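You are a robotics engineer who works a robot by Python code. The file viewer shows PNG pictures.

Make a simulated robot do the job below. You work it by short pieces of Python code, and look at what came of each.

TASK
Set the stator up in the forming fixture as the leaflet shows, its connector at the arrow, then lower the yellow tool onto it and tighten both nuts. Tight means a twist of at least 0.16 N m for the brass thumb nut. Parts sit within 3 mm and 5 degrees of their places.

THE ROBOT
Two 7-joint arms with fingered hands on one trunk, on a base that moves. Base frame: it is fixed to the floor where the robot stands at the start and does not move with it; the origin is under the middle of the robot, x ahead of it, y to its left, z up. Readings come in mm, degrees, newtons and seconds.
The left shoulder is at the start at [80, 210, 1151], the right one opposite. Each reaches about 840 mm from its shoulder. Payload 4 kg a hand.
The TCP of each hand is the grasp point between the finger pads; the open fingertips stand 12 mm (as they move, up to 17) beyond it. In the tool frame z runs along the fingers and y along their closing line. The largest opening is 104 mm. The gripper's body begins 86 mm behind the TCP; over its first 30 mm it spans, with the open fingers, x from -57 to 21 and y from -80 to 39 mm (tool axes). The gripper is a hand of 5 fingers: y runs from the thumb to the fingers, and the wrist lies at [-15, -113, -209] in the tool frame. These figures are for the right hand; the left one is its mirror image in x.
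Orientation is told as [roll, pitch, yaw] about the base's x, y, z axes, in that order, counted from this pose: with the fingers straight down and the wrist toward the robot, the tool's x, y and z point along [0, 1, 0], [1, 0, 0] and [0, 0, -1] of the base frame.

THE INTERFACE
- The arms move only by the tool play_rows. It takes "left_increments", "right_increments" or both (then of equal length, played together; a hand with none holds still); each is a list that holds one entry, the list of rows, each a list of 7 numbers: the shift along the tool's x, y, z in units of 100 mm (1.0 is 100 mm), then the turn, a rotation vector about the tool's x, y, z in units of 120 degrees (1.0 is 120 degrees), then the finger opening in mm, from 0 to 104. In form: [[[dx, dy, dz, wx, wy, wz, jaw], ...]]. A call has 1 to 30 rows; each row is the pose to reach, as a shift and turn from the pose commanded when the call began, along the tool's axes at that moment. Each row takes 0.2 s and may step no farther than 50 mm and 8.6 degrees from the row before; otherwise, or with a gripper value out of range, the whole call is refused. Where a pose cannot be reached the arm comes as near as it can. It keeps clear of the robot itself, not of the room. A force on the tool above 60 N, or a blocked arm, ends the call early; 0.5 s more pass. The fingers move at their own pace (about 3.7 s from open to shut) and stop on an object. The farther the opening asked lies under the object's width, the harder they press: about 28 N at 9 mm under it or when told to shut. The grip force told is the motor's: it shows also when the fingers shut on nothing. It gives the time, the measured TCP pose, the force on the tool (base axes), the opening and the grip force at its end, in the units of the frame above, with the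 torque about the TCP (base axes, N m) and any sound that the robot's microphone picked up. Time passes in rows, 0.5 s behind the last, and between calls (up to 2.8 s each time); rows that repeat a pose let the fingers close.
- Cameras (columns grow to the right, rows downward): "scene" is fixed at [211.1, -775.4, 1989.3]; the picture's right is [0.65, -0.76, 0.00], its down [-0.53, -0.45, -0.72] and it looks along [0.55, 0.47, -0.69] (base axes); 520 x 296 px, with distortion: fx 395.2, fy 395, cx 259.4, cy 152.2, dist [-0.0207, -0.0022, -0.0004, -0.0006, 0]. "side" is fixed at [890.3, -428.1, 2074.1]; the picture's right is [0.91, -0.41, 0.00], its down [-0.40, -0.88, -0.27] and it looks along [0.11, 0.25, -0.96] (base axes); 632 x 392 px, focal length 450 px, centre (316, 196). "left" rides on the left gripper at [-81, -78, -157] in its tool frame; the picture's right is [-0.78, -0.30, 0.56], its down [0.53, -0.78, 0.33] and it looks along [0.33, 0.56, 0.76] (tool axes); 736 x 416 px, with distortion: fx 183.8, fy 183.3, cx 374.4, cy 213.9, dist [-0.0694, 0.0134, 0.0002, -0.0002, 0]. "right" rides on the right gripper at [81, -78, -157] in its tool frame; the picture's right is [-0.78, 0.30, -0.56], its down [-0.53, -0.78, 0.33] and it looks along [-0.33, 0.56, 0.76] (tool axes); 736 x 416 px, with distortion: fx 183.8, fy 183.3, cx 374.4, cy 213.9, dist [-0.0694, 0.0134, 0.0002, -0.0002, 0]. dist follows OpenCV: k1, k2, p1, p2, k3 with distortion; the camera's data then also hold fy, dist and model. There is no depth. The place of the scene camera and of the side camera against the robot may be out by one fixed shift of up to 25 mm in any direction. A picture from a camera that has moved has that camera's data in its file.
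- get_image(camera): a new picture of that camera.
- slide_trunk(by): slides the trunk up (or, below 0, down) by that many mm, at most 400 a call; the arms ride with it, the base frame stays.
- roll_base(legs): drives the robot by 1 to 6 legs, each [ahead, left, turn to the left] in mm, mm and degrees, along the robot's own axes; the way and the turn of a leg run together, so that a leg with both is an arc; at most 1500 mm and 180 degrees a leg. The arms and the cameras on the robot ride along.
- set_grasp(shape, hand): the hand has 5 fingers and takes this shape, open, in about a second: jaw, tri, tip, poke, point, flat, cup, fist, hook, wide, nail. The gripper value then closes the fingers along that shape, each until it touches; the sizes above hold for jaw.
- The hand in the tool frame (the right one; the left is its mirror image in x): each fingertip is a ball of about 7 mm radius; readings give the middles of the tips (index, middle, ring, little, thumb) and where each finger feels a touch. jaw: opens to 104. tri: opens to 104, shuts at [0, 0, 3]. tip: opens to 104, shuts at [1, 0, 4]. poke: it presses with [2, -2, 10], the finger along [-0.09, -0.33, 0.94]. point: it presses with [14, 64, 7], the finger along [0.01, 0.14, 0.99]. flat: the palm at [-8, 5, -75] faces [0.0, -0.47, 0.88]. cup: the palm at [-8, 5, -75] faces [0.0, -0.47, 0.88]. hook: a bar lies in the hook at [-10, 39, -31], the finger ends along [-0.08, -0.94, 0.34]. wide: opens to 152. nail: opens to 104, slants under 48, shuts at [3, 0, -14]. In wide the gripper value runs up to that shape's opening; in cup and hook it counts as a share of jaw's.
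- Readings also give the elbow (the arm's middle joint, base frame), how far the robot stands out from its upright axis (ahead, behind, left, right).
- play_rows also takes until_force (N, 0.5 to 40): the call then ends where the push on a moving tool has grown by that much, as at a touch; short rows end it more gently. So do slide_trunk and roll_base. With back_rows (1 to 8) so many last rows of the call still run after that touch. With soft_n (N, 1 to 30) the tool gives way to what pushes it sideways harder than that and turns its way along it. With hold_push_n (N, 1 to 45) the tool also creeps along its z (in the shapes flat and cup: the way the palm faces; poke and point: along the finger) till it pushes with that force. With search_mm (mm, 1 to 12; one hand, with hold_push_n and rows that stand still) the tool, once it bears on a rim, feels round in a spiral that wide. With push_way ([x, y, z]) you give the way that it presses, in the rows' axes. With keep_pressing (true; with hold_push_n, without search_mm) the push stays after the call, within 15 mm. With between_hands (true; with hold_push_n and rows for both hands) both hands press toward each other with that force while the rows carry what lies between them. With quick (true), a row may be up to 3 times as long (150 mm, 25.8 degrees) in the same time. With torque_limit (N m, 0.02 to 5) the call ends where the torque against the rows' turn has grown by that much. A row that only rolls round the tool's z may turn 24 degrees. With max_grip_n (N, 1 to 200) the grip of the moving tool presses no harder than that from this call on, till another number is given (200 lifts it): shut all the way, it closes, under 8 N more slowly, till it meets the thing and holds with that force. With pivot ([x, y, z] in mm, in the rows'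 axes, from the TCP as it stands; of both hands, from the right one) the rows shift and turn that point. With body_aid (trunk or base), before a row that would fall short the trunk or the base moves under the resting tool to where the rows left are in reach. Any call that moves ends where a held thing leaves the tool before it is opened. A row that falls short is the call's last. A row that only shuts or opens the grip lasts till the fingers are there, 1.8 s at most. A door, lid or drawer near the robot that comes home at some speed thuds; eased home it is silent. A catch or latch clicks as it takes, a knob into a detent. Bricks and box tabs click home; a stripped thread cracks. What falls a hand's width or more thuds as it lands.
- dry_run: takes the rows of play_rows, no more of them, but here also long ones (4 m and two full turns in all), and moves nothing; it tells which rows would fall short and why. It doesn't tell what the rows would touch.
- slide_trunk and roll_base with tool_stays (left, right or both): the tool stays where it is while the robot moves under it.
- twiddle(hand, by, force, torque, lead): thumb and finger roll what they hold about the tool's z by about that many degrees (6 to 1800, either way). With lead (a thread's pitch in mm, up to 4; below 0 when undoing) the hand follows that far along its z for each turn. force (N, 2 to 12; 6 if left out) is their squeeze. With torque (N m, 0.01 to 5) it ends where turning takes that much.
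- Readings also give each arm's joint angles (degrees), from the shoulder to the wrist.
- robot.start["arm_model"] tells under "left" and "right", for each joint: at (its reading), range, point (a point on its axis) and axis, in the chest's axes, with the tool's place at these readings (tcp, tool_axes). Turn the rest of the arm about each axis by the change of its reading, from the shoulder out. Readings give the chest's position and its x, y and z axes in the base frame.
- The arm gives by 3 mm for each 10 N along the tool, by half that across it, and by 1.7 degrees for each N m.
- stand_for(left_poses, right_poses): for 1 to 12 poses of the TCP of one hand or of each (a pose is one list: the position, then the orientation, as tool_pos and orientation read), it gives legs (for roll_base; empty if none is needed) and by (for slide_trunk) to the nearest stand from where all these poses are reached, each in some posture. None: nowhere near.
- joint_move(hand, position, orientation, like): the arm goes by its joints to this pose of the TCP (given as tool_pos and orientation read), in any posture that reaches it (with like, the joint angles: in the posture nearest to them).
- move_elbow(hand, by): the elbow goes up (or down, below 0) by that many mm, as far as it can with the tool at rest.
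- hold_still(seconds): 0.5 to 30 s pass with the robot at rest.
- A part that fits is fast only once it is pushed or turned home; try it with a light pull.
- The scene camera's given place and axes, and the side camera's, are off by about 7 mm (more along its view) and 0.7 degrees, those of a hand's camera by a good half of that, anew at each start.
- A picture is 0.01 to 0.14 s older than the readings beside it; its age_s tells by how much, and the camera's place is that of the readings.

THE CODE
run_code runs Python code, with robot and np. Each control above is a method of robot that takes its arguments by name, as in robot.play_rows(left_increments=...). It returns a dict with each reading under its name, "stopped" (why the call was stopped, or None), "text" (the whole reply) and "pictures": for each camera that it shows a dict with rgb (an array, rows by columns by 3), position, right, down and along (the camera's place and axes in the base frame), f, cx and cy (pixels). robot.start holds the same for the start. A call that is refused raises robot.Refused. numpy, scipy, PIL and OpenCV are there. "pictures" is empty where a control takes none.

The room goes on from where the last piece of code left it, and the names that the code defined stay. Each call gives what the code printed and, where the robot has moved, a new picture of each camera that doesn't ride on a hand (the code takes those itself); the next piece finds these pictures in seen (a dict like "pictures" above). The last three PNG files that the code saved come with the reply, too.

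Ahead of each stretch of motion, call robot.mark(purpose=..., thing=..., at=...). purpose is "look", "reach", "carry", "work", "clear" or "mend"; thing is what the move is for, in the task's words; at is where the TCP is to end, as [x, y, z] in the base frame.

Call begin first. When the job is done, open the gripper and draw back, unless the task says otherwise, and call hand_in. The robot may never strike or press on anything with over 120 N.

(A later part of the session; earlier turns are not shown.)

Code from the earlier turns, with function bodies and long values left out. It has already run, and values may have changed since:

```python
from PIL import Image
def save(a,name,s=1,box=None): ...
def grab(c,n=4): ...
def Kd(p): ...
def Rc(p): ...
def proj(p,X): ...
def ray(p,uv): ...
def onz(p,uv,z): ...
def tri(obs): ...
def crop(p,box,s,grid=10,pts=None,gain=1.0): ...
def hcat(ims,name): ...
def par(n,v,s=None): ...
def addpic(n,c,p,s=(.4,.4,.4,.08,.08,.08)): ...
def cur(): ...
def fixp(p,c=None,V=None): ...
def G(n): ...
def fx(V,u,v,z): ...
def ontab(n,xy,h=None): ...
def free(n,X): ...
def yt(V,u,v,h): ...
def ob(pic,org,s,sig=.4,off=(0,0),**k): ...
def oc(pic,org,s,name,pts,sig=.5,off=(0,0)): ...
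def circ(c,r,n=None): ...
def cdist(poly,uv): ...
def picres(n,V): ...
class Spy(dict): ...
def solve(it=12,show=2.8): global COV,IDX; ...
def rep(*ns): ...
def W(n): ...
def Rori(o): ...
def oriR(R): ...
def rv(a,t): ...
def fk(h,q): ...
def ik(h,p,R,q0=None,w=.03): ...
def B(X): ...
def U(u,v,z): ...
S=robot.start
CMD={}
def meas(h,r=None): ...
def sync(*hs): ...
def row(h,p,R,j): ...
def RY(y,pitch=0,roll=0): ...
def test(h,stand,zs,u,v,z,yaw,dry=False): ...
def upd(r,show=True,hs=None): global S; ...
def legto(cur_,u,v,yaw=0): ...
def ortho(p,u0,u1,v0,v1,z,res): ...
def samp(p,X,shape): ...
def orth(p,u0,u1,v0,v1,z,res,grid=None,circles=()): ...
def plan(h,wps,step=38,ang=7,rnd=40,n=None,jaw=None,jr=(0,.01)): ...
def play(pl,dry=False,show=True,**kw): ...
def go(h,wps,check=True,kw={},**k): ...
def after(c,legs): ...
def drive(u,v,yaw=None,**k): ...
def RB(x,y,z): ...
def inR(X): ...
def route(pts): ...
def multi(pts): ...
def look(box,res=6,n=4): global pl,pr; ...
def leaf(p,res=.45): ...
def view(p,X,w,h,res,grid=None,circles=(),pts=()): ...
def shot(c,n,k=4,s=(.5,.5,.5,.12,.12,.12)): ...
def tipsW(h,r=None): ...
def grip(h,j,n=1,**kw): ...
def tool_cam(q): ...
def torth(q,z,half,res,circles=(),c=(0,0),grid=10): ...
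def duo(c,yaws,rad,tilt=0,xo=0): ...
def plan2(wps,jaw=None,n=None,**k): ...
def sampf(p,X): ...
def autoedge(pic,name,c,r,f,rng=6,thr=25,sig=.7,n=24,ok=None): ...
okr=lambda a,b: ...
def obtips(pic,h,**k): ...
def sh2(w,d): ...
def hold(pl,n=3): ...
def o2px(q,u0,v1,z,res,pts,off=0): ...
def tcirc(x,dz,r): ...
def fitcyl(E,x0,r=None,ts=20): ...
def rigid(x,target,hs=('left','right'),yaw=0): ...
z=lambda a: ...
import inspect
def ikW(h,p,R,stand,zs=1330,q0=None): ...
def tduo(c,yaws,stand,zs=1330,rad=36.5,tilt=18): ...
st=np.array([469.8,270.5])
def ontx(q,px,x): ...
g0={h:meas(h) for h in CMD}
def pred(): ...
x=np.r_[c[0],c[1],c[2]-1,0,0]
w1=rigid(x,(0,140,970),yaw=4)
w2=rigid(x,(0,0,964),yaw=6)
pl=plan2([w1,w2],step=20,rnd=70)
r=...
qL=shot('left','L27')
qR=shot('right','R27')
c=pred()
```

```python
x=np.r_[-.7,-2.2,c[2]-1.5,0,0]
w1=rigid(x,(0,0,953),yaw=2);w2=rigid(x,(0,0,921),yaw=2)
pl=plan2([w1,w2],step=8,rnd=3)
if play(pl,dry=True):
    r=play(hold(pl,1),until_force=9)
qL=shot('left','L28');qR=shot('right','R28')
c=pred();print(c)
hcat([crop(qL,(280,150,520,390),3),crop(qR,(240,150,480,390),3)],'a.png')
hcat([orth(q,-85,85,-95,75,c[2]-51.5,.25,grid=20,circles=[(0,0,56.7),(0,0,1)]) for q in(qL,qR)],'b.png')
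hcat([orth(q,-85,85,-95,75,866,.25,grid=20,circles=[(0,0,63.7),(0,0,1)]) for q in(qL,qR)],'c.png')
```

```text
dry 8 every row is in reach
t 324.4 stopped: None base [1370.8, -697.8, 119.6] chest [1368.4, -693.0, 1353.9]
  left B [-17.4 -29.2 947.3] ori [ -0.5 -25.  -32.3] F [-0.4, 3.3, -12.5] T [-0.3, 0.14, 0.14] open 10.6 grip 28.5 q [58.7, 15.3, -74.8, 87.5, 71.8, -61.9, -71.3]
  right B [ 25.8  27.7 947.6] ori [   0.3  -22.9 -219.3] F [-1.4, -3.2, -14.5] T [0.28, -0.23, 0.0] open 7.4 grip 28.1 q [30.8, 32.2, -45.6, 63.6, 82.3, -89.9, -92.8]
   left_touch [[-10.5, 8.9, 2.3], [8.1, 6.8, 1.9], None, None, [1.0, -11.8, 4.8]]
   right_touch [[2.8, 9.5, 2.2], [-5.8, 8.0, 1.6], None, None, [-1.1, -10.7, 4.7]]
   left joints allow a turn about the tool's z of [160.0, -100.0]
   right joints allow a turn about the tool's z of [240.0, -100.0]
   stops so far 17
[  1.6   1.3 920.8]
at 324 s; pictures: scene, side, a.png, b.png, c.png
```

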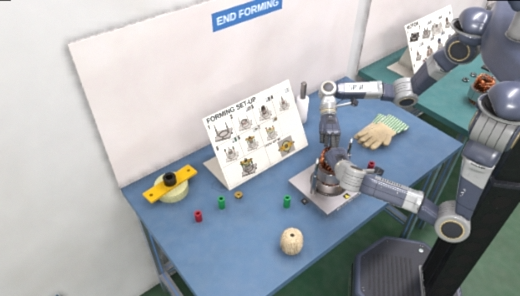

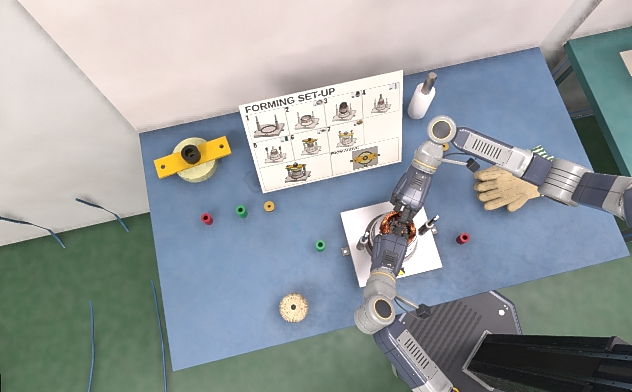

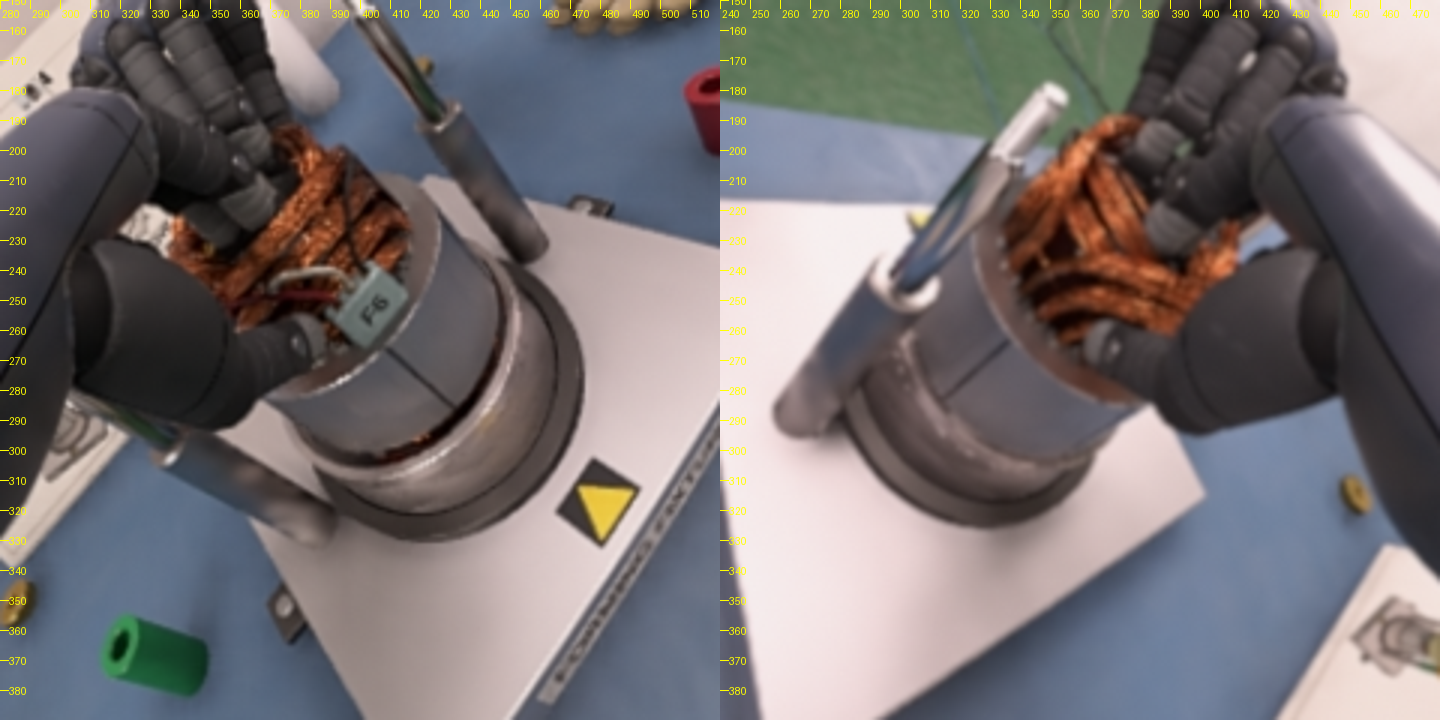

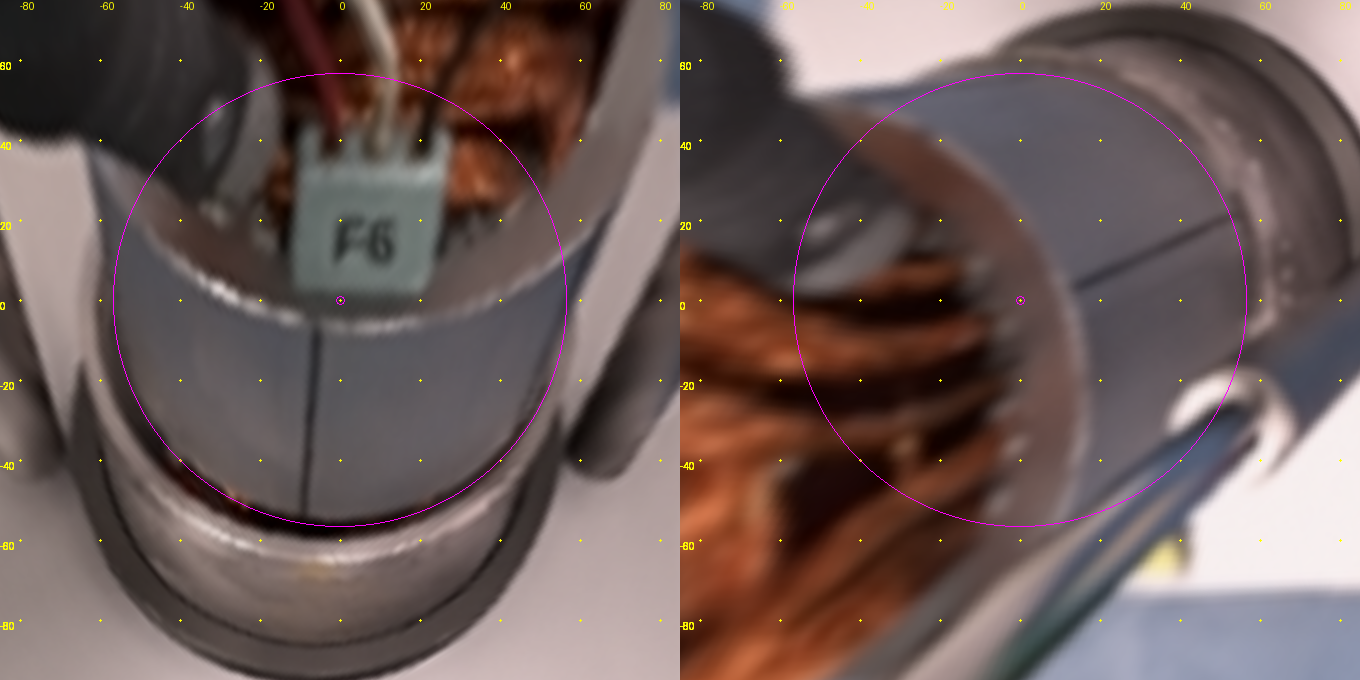

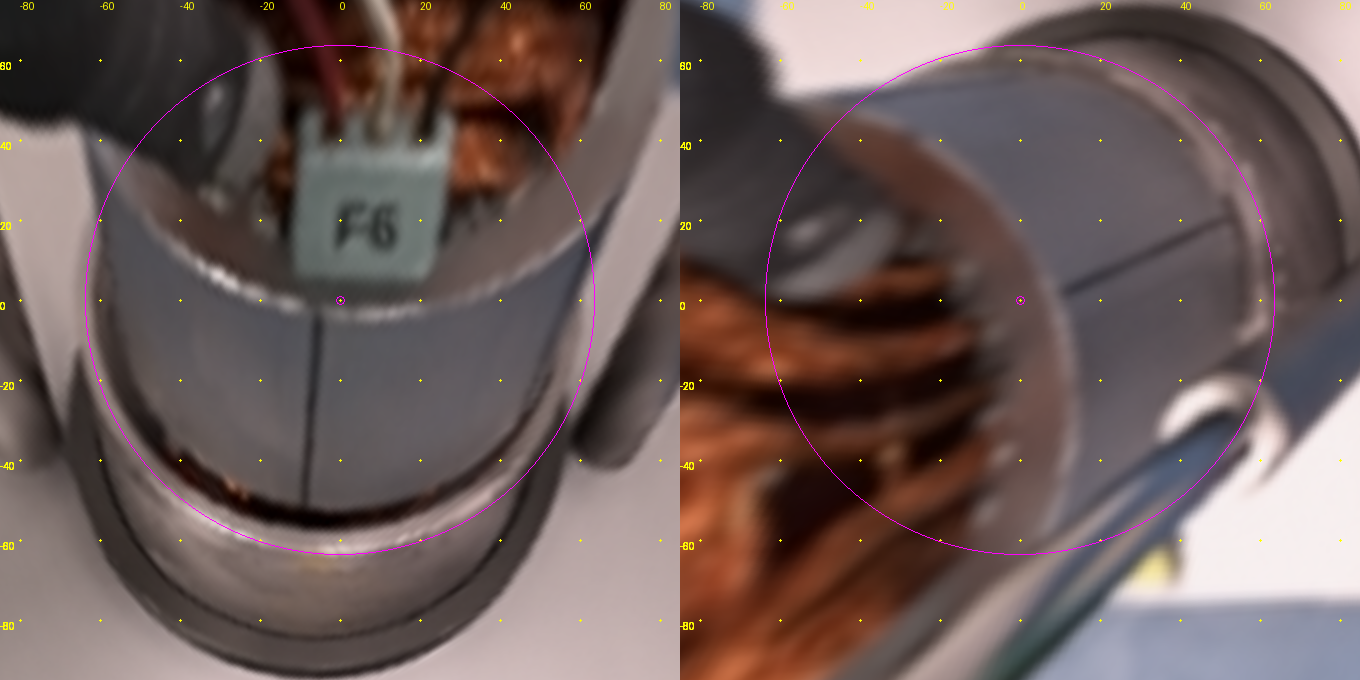

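```python
x=np.r_[.8,1.7,919.3,0,0]
w1=rigid(x,(0,0,917.5));w2=rigid(x,(0,0,901))
pl=plan2([w1,w2],step=3,rnd=1)
r=play(hold(pl,2),until_force=16)
qL=shot('left','L29');qR=shot('right','R29')
c=pred();print(c)
hcat([crop(qL,(280,150,520,390),3),crop(qR,(240,150,480,390),3)],'a.png')
hcat([orth(q,-85,85,-95,75,c[2]-1.5,.25,grid=20,circles=[(0,0,56.7),(0,0,1)]) for q in(qL,qR)],'b.png')
hcat([orth(q,-85,85,-95,75,866,.25,grid=20,circles=[(0,0,63.7),(0,0,56.7),(0,0,1)]) for q in(qL,qR)],'c.png')
```

```text
t 326.9 stopped: stopped in row 10 (right hand): the force on the tool changed by as much as was asked; the commanded pose now lies on the row's line, as far along as the tool got base [1370.8, -697.8, 119.6] chest [1369.4, -694.4, 1354.0]
  left B [-20.5 -32.1 940.4] ori [ -0.6 -25.  -31.7] F [0.3, 2.6, -8.7] T [-0.25, 0.16, 0.12] open 11.5 grip 27.9 q [59.5, 14.2, -74.5, 86.4, 71.4, -62.0, -72.9]
  right B [ 23.1  25.2 939.4] ori [   0.   -23.  -219.1] F [-0.2, -1.0, -11.6] T [0.19, -0.2, 0.02] open 7.4 grip 27.4 q [29.7, 32.0, -45.4, 61.9, 82.1, -88.9, -94.3]
   left_touch [[-10.4, 10.0, 1.4], [7.2, 7.8, 2.0], None, None, [1.6, -11.2, 4.9]]
   right_touch [[2.7, 8.3, 2.4], [-6.2, 7.9, 1.2], None, None, [-1.9, -10.6, 5.1]]
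   left joints allow a turn about the tool's z of [160.0, -100.0]
   right joints allow a turn about the tool's z of [240.0, -90.0]
   stops so far 17
   stopped in row 10 (right hand) the force on the tool changed by as much as was asked; the commanded pose now lies on the row's line, as far along as the tool got
[ -1.5  -1.3 913.3]
at 327 s; pictures: scene, side, a.png, b.png, c.png
```

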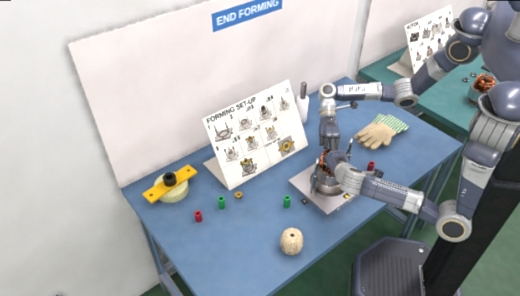

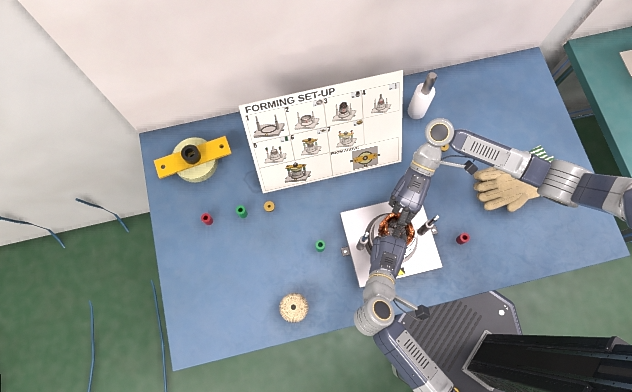

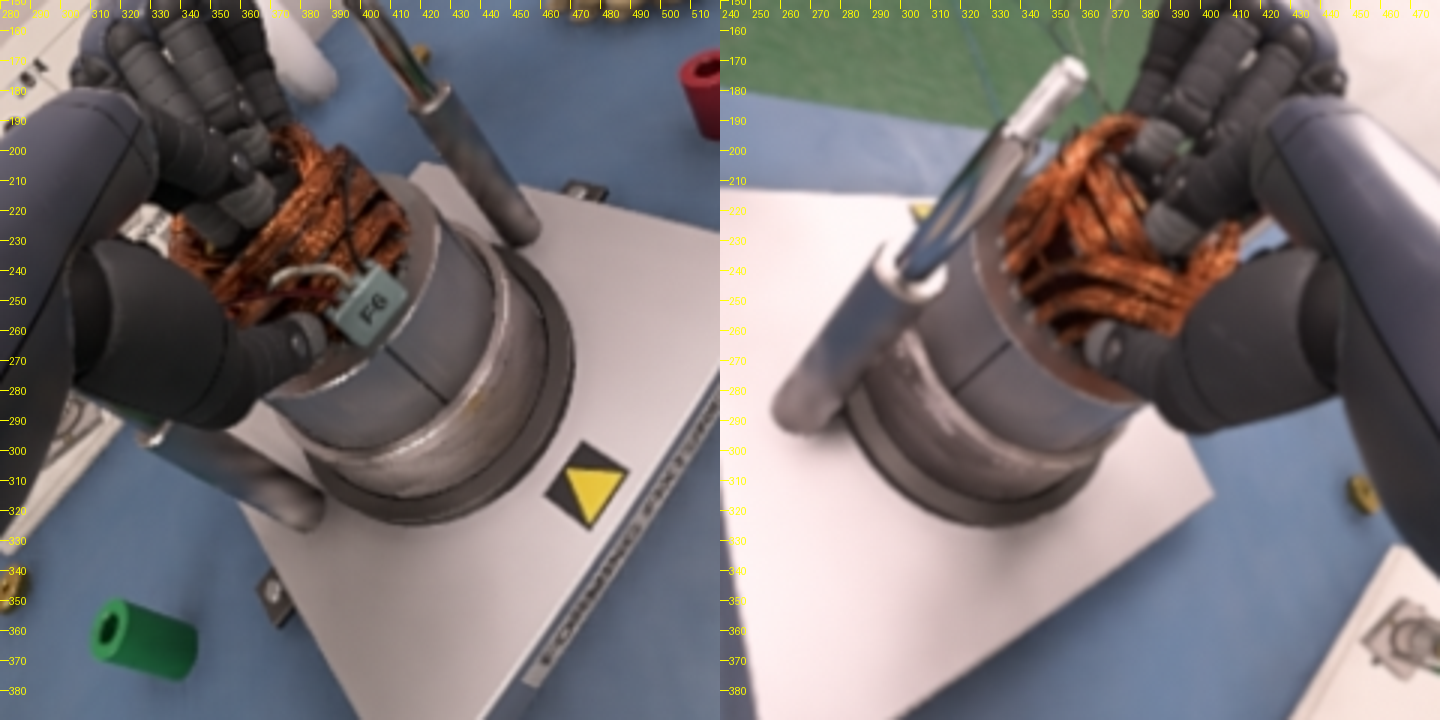

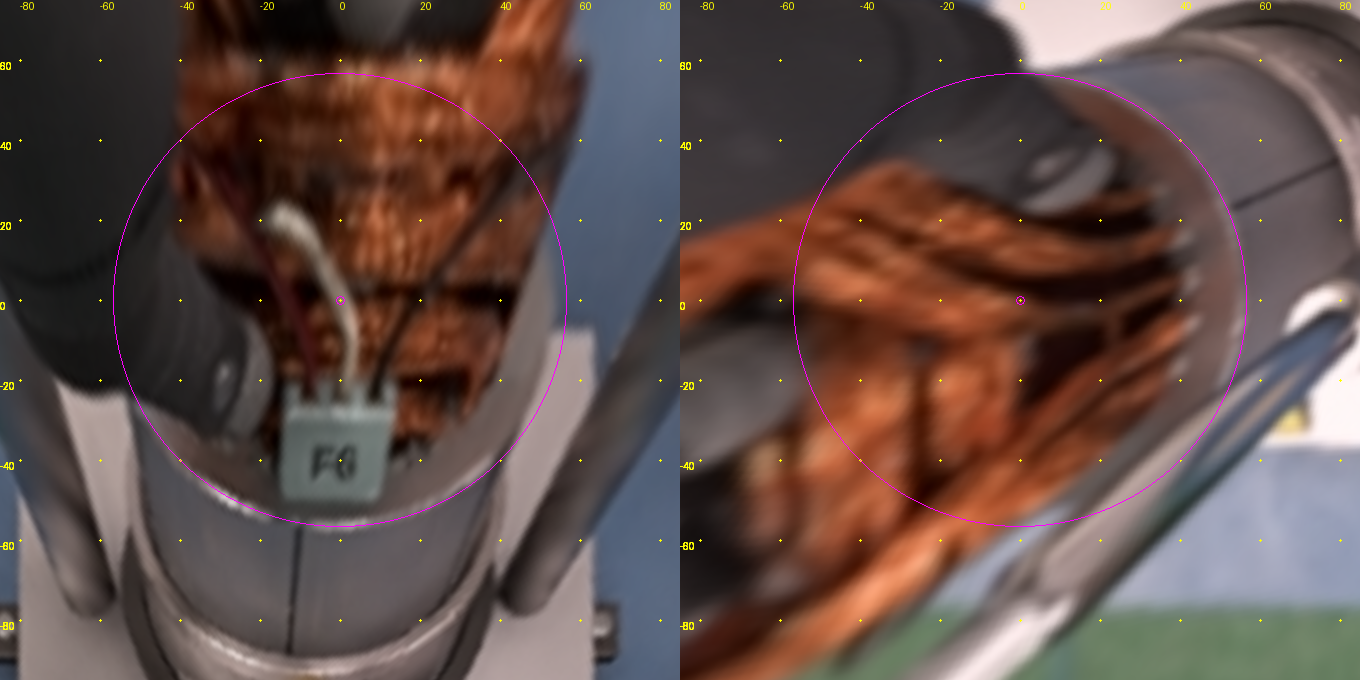

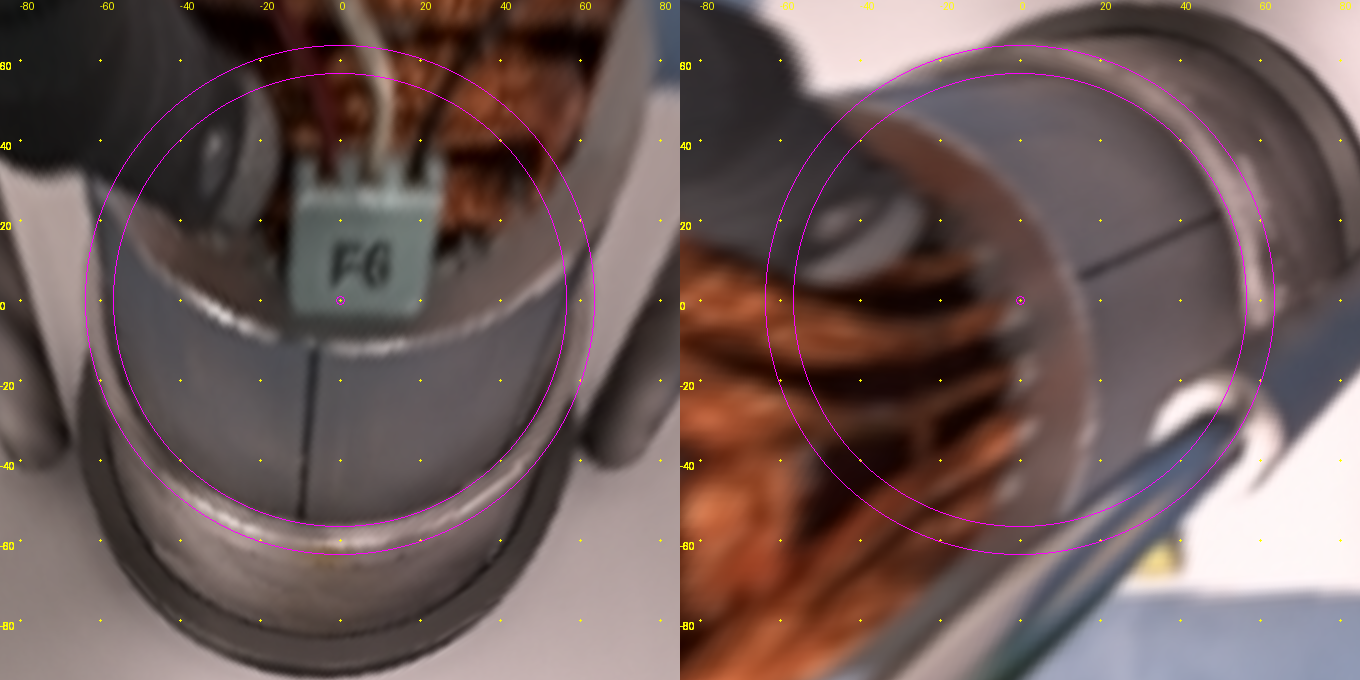

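```python
hcat([orth(G(n),-80,80,-80,80,866,.23,grid=20,circles=[(0,0,63.7),(0,0,57),(0,0,50)]) for n in('L13','R13')],'a.png')
hcat([orth(G(n),-80,80,-80,80,861.5,.23,grid=20,circles=[(0,0,57),(0,0,50)]) for n in('L13','R27')],'b.png')
hcat([crop(G('L8'),(340,170,520,330),4),crop(G('R26'),(280,150,380,240),7)],'c.png')
```

```text
at 327 s; pictures: a.png, b.png, c.png
```

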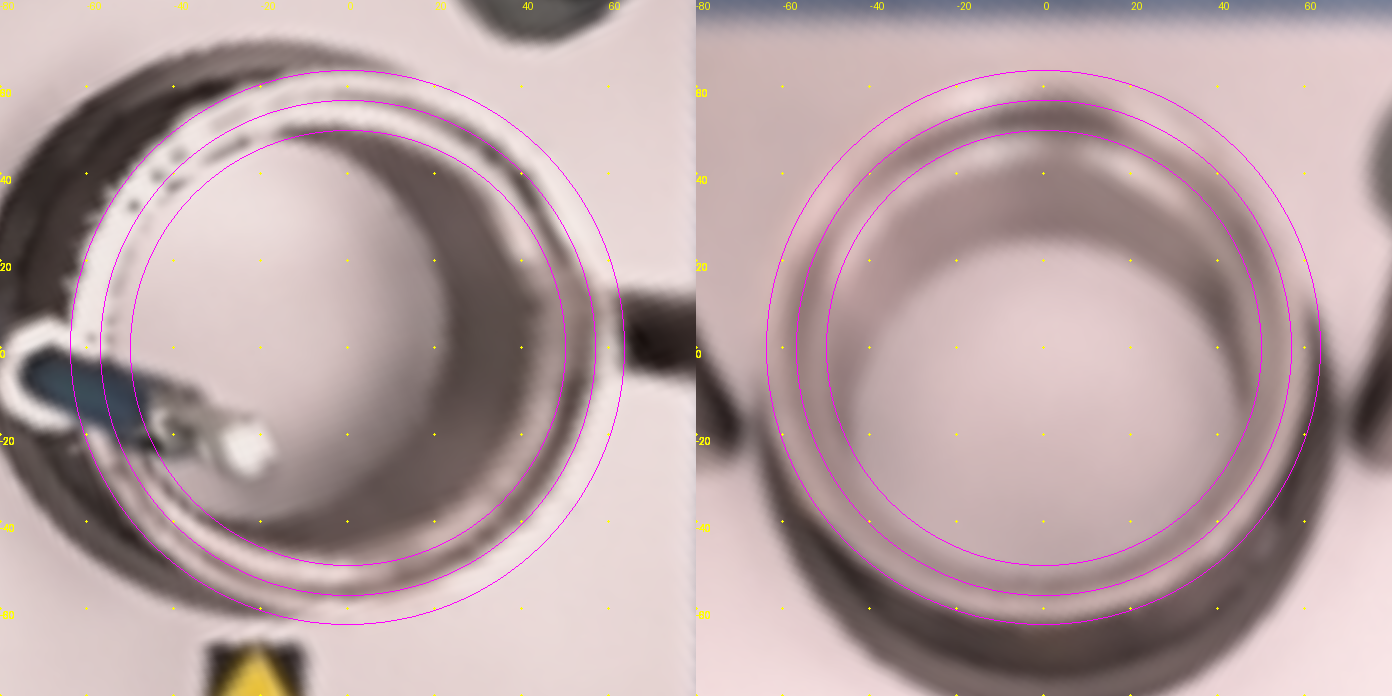

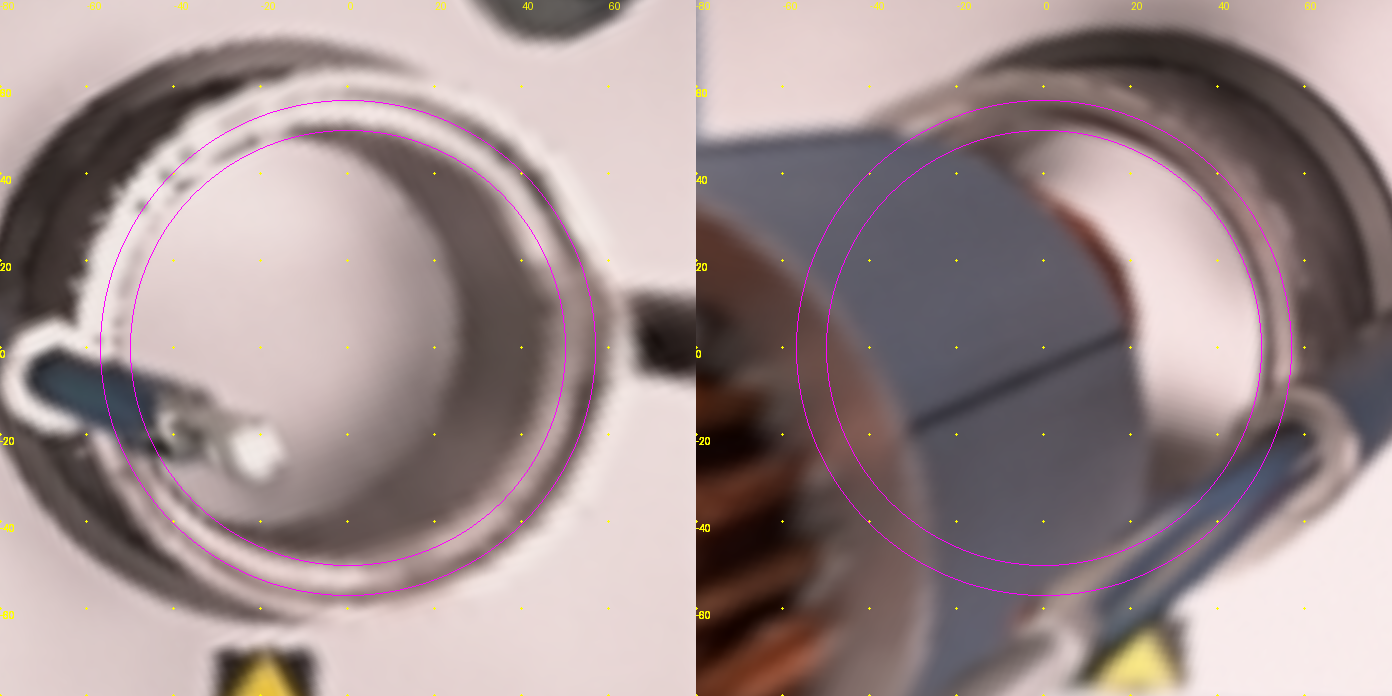

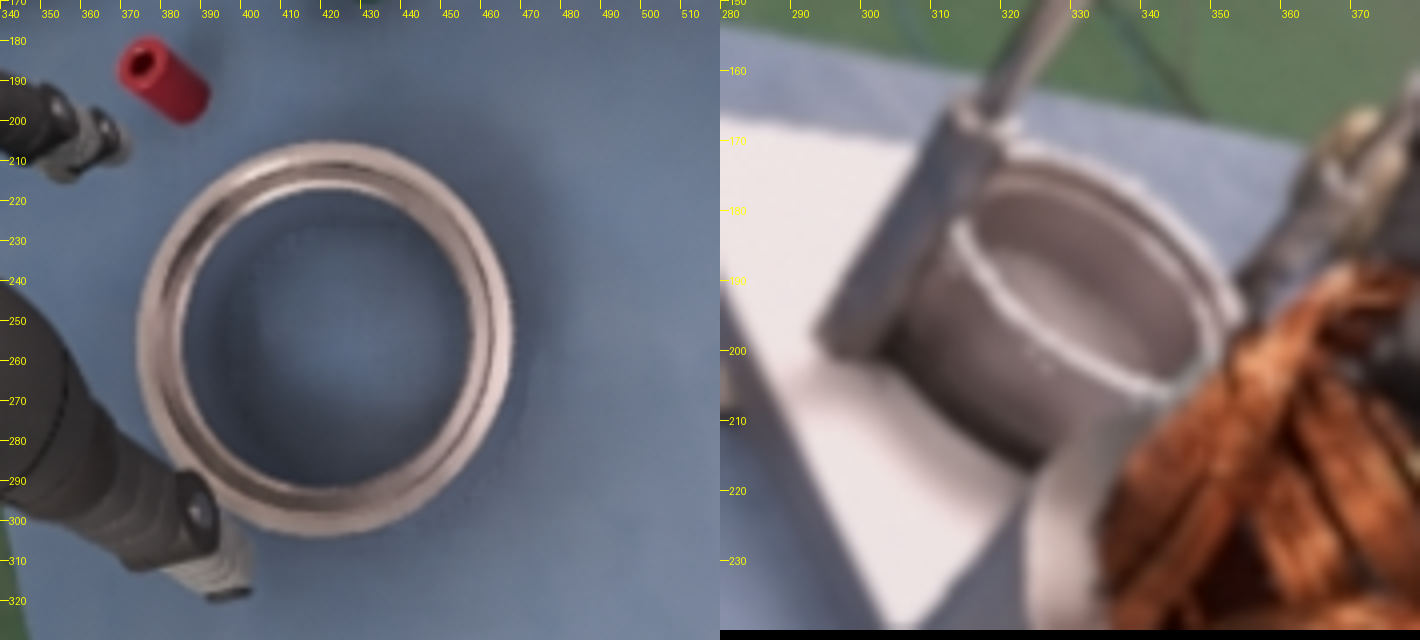

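```python
dv=U(.6,.5,-6)-U(0,0,0)
r=play(hold(plan2([sh2(CMD,dv)],step=2),2))
qL=shot('left','L30');qR=shot('right','R30')
c=pred();print(c)
hcat([orth(q,-85,85,-95,75,c[2]-1,.25,grid=20,circles=[(0,0,56.7),(0,0,1)]) for q in(qL,qR)],'b.png')
hcat([orth(q,-85,85,-95,75,866,.25,grid=20,circles=[(0,0,63.7),(0,0,56.7),(0,0,1)]) for q in(qL,qR)],'c.png')
```

```text
t 328.5 stopped: None base [1370.8, -697.8, 119.6] chest [1370.8, -697.6, 1353.7]
  left B [-20.5 -32.  938.2] ori [ -0.4 -25.2 -31.5] F [-0.8, 5.6, 2.9] T [-0.28, 0.13, 0.16] open 11.6 grip 28.0 q [59.7, 13.8, -74.3, 86.0, 71.6, -61.8, -73.7]
  right B [ 22.6  26.8 936.9] ori [  -0.1  -23.  -219.3] F [-1.9, -0.9, 2.9] T [0.16, -0.26, -0.06] open 7.3 grip 27.7 q [29.6, 32.1, -45.2, 61.4, 82.2, -88.8, -94.8]
   left_mean force [-0.68, 5.34, 3.1]
   left_touch [[-10.1, 9.4, 1.5], [9.6, 7.8, 2.3], None, None, [0.8, -11.3, 4.1]]
   right_mean force [-0.93, -0.96, 2.89]
   right_touch [[2.8, 8.2, 1.9], [-6.3, 8.3, 2.4], None, None, [-2.0, -10.9, 5.7]]
   left joints allow a turn about the tool's z of [160.0, -100.0]
   right joints allow a turn about the tool's z of [240.0, -90.0]
   stops so far 17
[ -1.9  -0.3 911. ]
at 329 s; pictures: scene, side, b.png, c.png
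```

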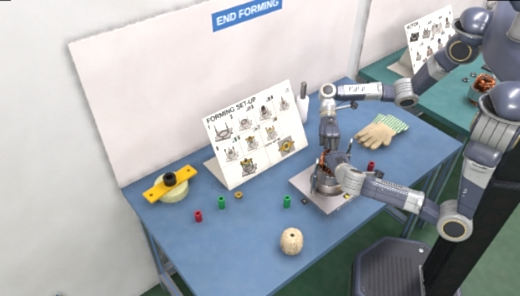

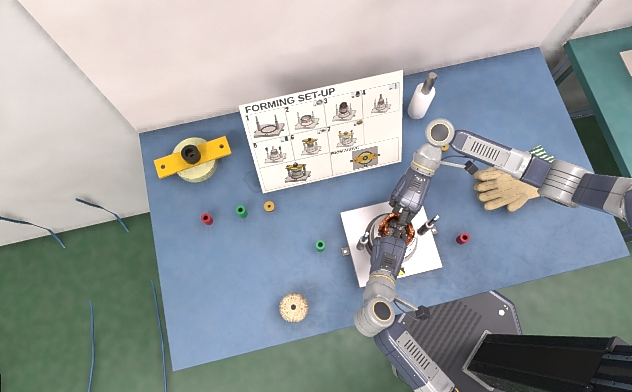

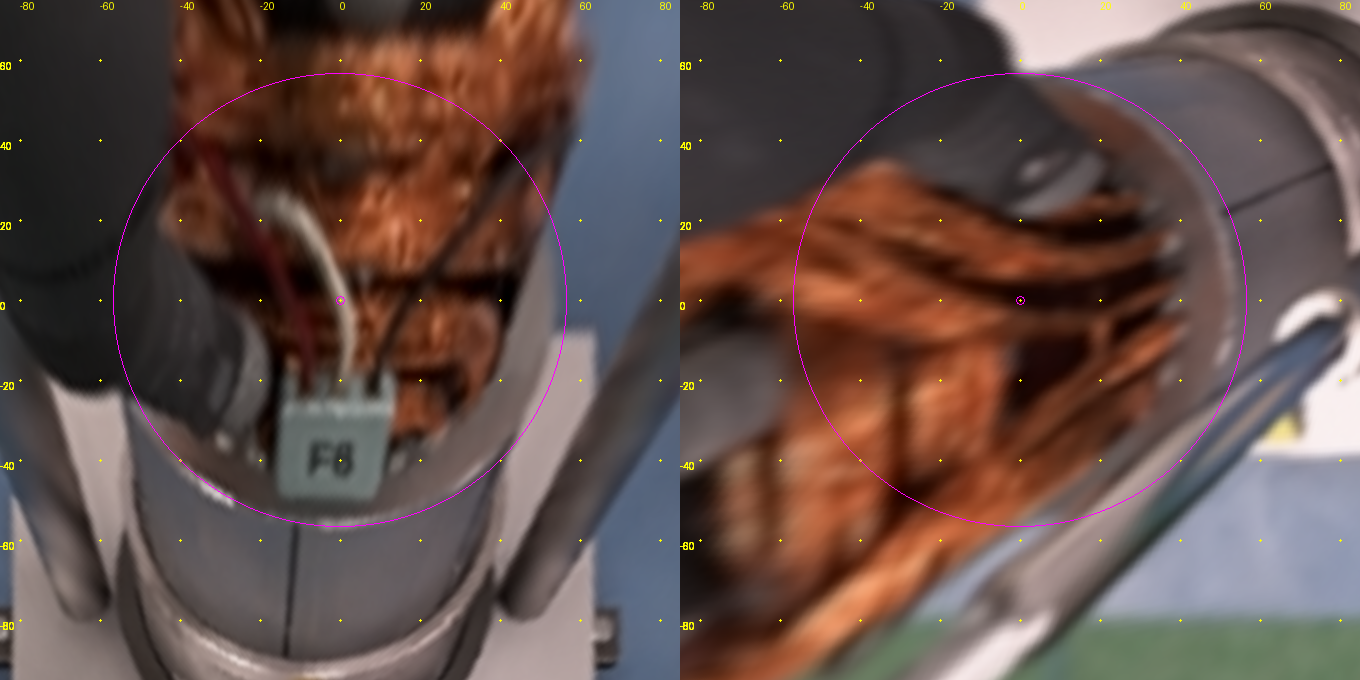

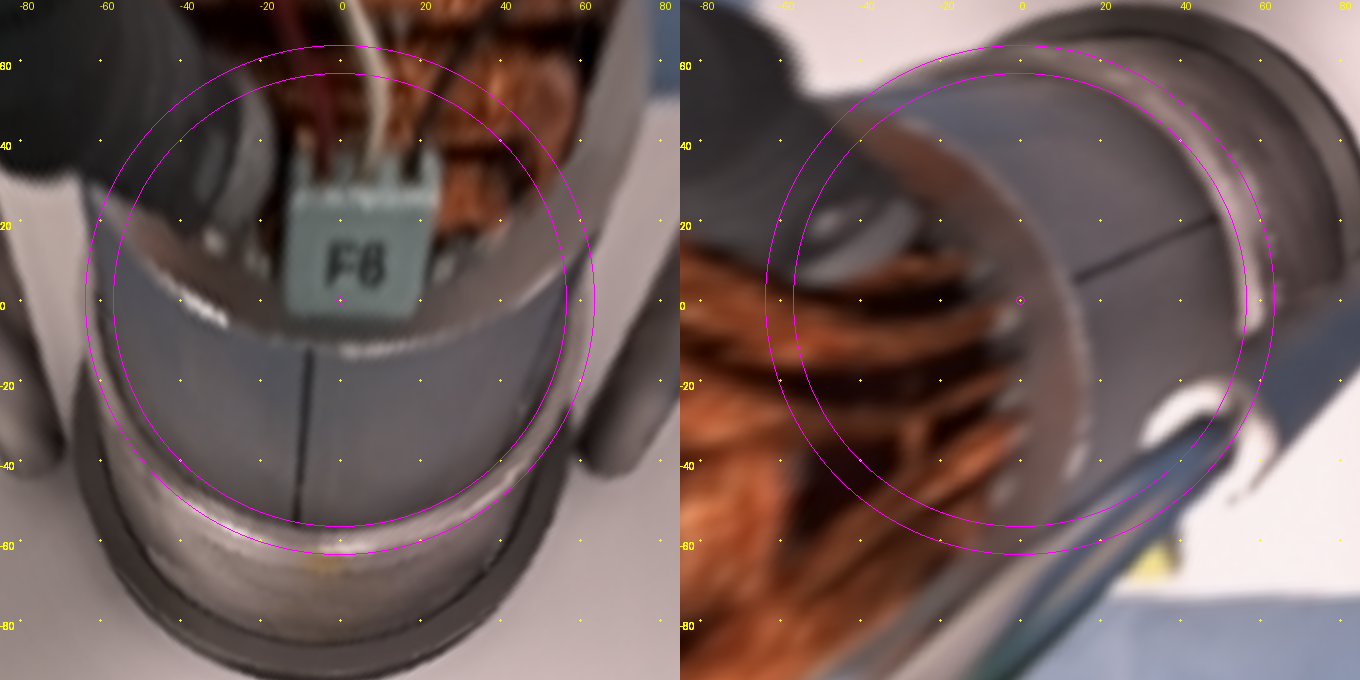

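```python
m=B(W('mand'));print(m)
hcat([view(G(n),U(m[0],m[1],912),110,250,.33,grid=20,circles=[(U(*m[:2],1014),12.5),(U(*m[:2],933),27.5),(U(*m[:2],801),22)]) for n in('R20','L27','left3','right3')],'a.png')
for n in('g1','g2','nut1','nut2','knob','hL','hR'):
    try:print(n,B(W(n)))
    except Exception as e:print(n,e)
```

```text
[ 191.5  366.2 1012. ]
g1 [-388.2  174.7  850.2]
g2 [-195.9   27.5  850.2]
nut1 [-310.   176.4  814.6]
nut2 [234.8 235.2 814.6]
knob [-493.1  364.9  876.4]
hL [-580.5  353.4  846.1]
hR [-405.6  376.3  846.1]
at 329 s; pictures: a.png
```

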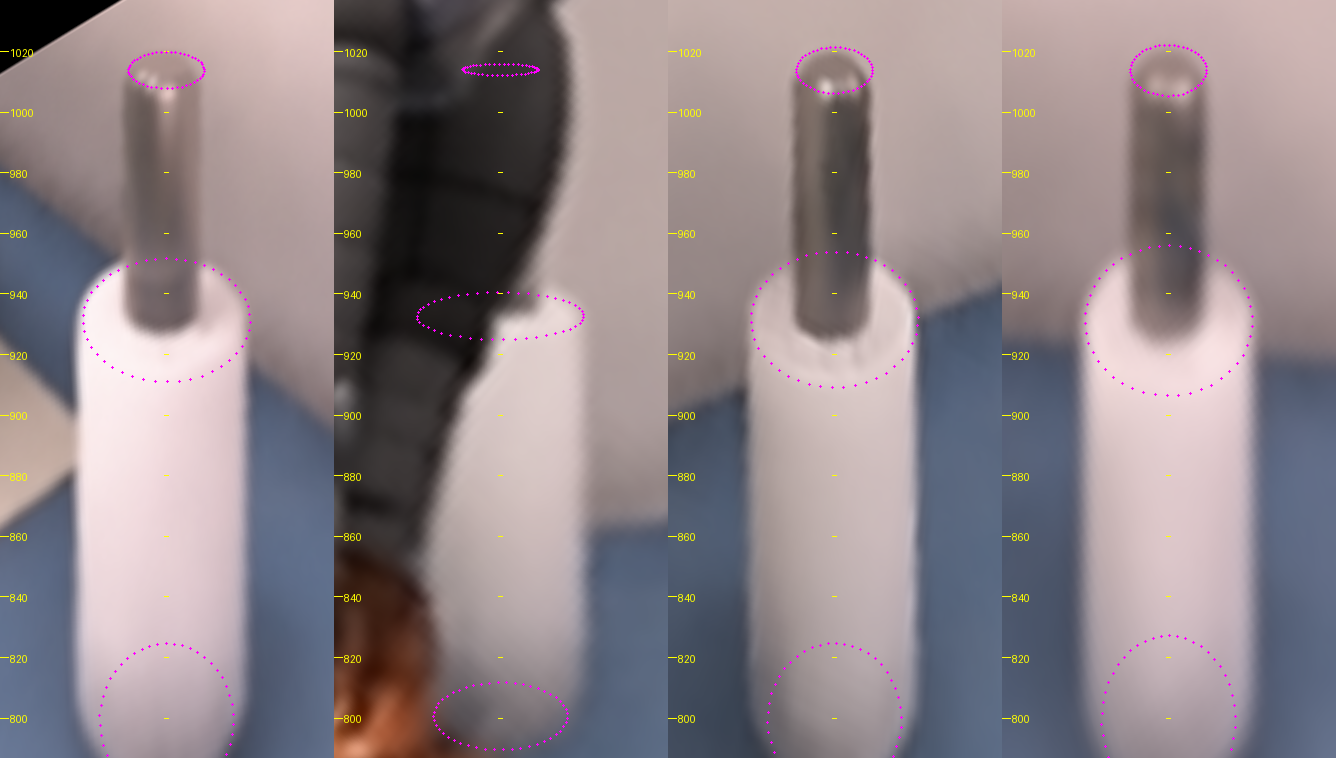

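```python
md=np.array([191,365.]);g2=B(W('g2'))[:2]
robot.mark(purpose='clear',thing='stator',at=list(U(25,28,1012)))
r=play({h:[(*CMD[h],27)] for h in CMD},show=False);sync()
print(r['left_touch'] if 'left_touch' in r else None,r.get('right_touch'),r['left_opening'],r['right_opening'])
up={h:(CMD[h][0]+[0,0,70],None) for h in CMD}
pl={'right':plan('right',[up['right'],(U(90,130,1060),RY(110,-12)),(U(*md,1045),RY(30))],jaw=55,jr=(.3,.7),rnd=30),
    'left':plan('left',[up['left'],(U(-70,-70,1040),RY(-24,-12)),(U(-196,15,1040),RY(-15)),(U(*g2,900),None)],jaw=50,jr=(.4,.8),rnd=30)}
robot.mark(purpose='reach',thing='white mandrel',at=list(U(*md,996)))
if play(pl,dry=True): play(pl)
qL=shot('left','L31');qR=shot('right','R31')
hcat([Image.fromarray(q['rgb'].astype(np.uint8)) for q in(qL,qR)],'a.png')
hcat([orth(qL,-85,85,-105,65,911,.25,grid=20,circles=[(0,0,56.7),(0,0,1)]),orth(qR,md[0]-60,md[0]+60,md[1]-60,md[1]+60,1013,.2,grid=10,circles=[(*md,12.5)])],'b.png')
hcat([orth(qL,g2[0]-40,g2[0]+40,g2[1]-50,g2[1]+30,849.5,.15,grid=10,circles=[(*g2,12.5),(*g2,6)]),view(qR,U(*md,940),110,200,.33,grid=20,circles=[(U(*md,1013),12.5),(U(*md,933),27.5)])],'c.png')
```

```text
[None, [6.0, 54.2, -28.1], None, None, None] [None, [-10.9, 55.4, -31.6], None, None, None] 28.3 28.3
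dry 21 every row is in reach
t 335.7 stopped: None base [1370.8, -697.8, 119.6] chest [1370.1, -696.1, 1352.8]
  right B [ 193.5  367.5 1032.5] ori [ 1.   0.  30.2] F [0.0, -0.4, 0.0] T [0.01, -0.02, 0.01] open 53.6 grip 0.1 q [45.0, 44.0, -32.5, 72.1, 25.4, -72.5, -1.7]
  left B [-190.3   33.8  892.6] ori [  0.2  -0.5 -16. ] F [-0.3, 0.4, 0.6] T [0.01, -0.02, 0.0] open 50.0 grip 0.0 q [24.7, 45.2, -60.3, 51.8, 66.0, -52.4, -48.6]
   left joints allow a turn about the tool's z of [40.0, -140.0]
   right joints allow a turn about the tool's z of [110.0, -80.0]
   stops so far 17
at 336 s; pictures: scene, side, a.png, b.png, c.png
```

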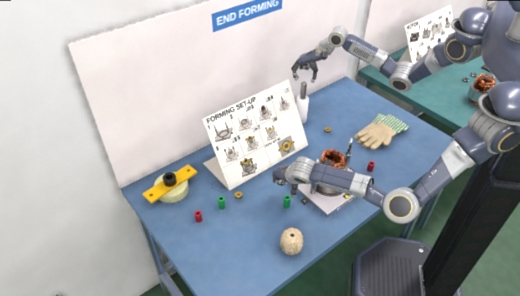

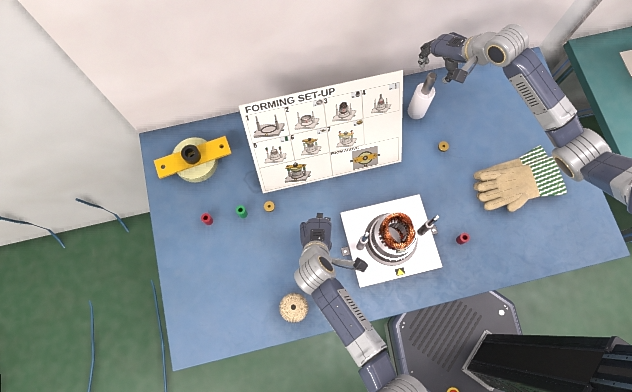

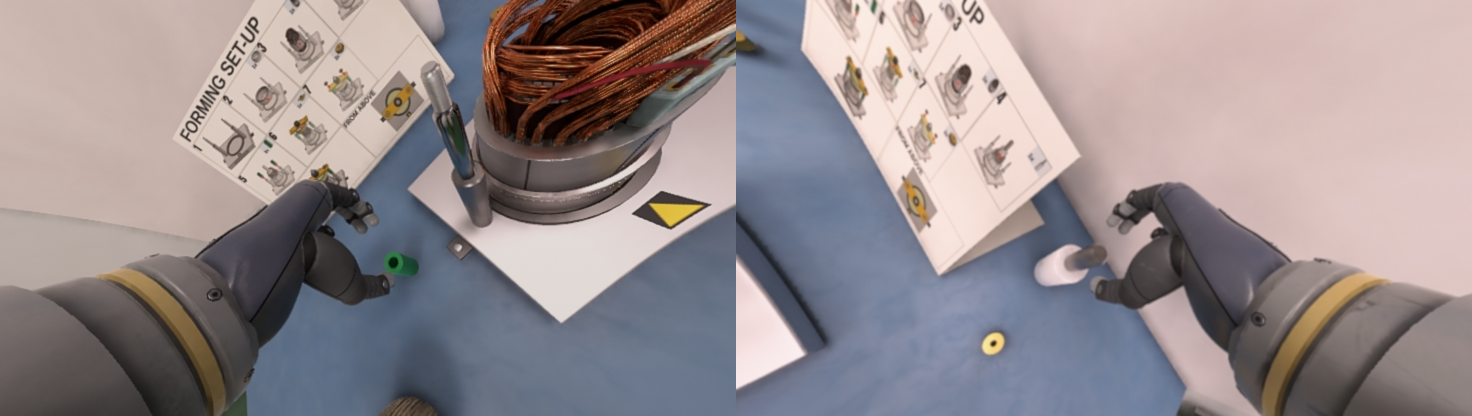

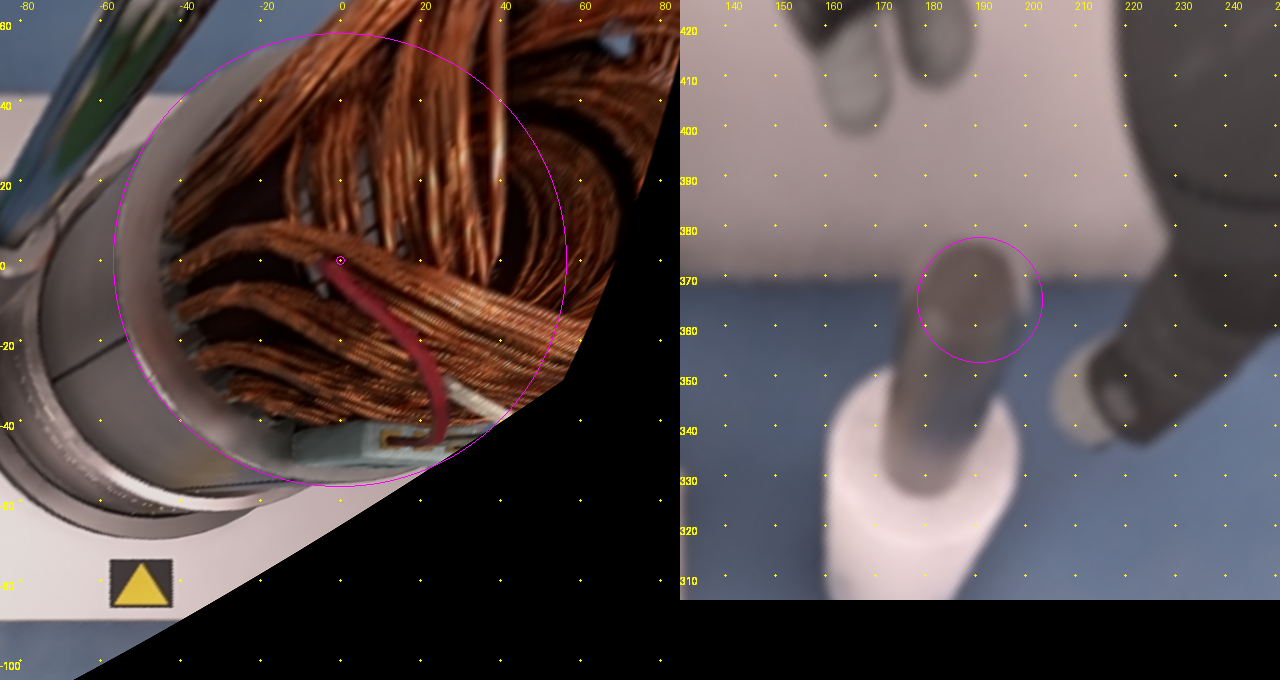

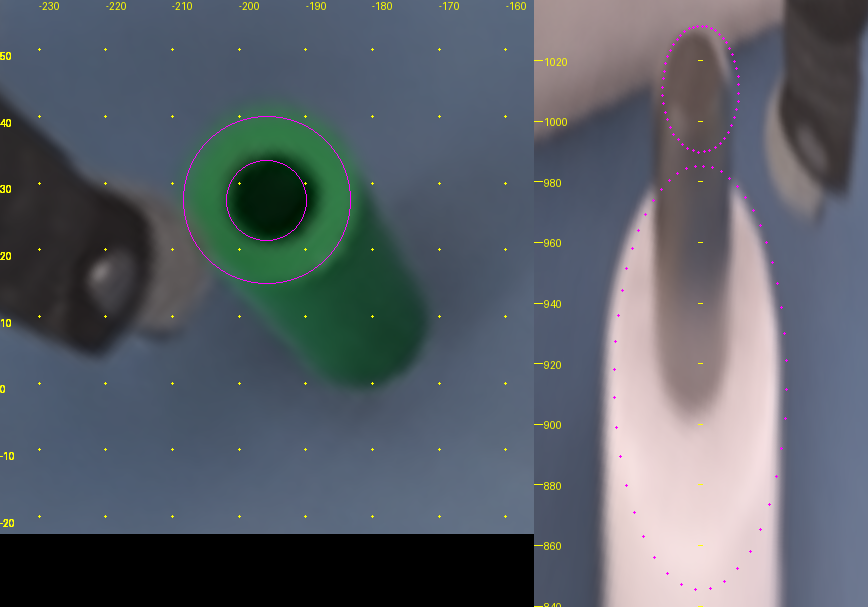

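```python
sync();md=np.array([188.8,364.0])
R=RY(30);go('right',[(U(*md,997)+R[:,1]*-.8,R)],step=14,kw=dict(until_force=6))
grip('right',17,2);print(S.get('right_touch'))
qR=shot('right','R32')
hcat([crop(qR,(260,170,460,330),4),view(qR,U(*md,900),110,260,.4,grid=20,circles=[(U(*md,1013),12.5),(U(*md,933),27.5),(U(*md,801),22)])],'c.png')
```

```text
dry 5 every row is in reach
t 337.8 stopped: None base [1370.8, -697.8, 119.6] chest [1370.1, -696.2, 1352.8]
  right B [187.6 363.4 998.1] ori [-0.2  0.2 29.8] F [-0.2, 0.1, -0.5] T [-0.01, 0.0, 0.03] open 53.6 grip 0.1 q [43.9, 40.8, -33.5, 69.9, 22.4, -67.6, -1.2]
   right joints allow a turn about the tool's z of [110.0, -80.0]
   stops so far 17
t 339.5 stopped: None base [1370.8, -697.8, 119.6] chest [1370.0, -696.2, 1352.8]
  right B [187.6 363.4 998. ] ori [-0.2  0.2 29.8] F [0.3, -1.2, 0.1] T [0.02, 0.0, 0.03] open 20.5 grip 8.3 q [44.0, 40.8, -33.5, 69.9, 22.4, -67.5, -1.2]
   left_mean force [-0.12, -0.11, 0.08]
   right_mean force [-0.15, -0.27, -0.12]
   right_touch [[4.0, 10.1, 2.4], [-7.1, 12.8, 4.2], None, None, [-1.6, -11.9, 2.8]]
   right joints allow a turn about the tool's z of [110.0, -80.0]
   stops so far 17
[[8.0, 12.6, 3.3], [-8.9, 17.8, 4.2], [-24.9, -6.7, -62.0], [-35.2, -8.5, -67.7], [0.4, -17.6, 3.3]]
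[[4.0, 10.1, 2.4], [-7.1, 12.8, 4.2], None, None, [-1.6, -11.9, 2.8]]
at 339 s; pictures: scene, side, c.png
```

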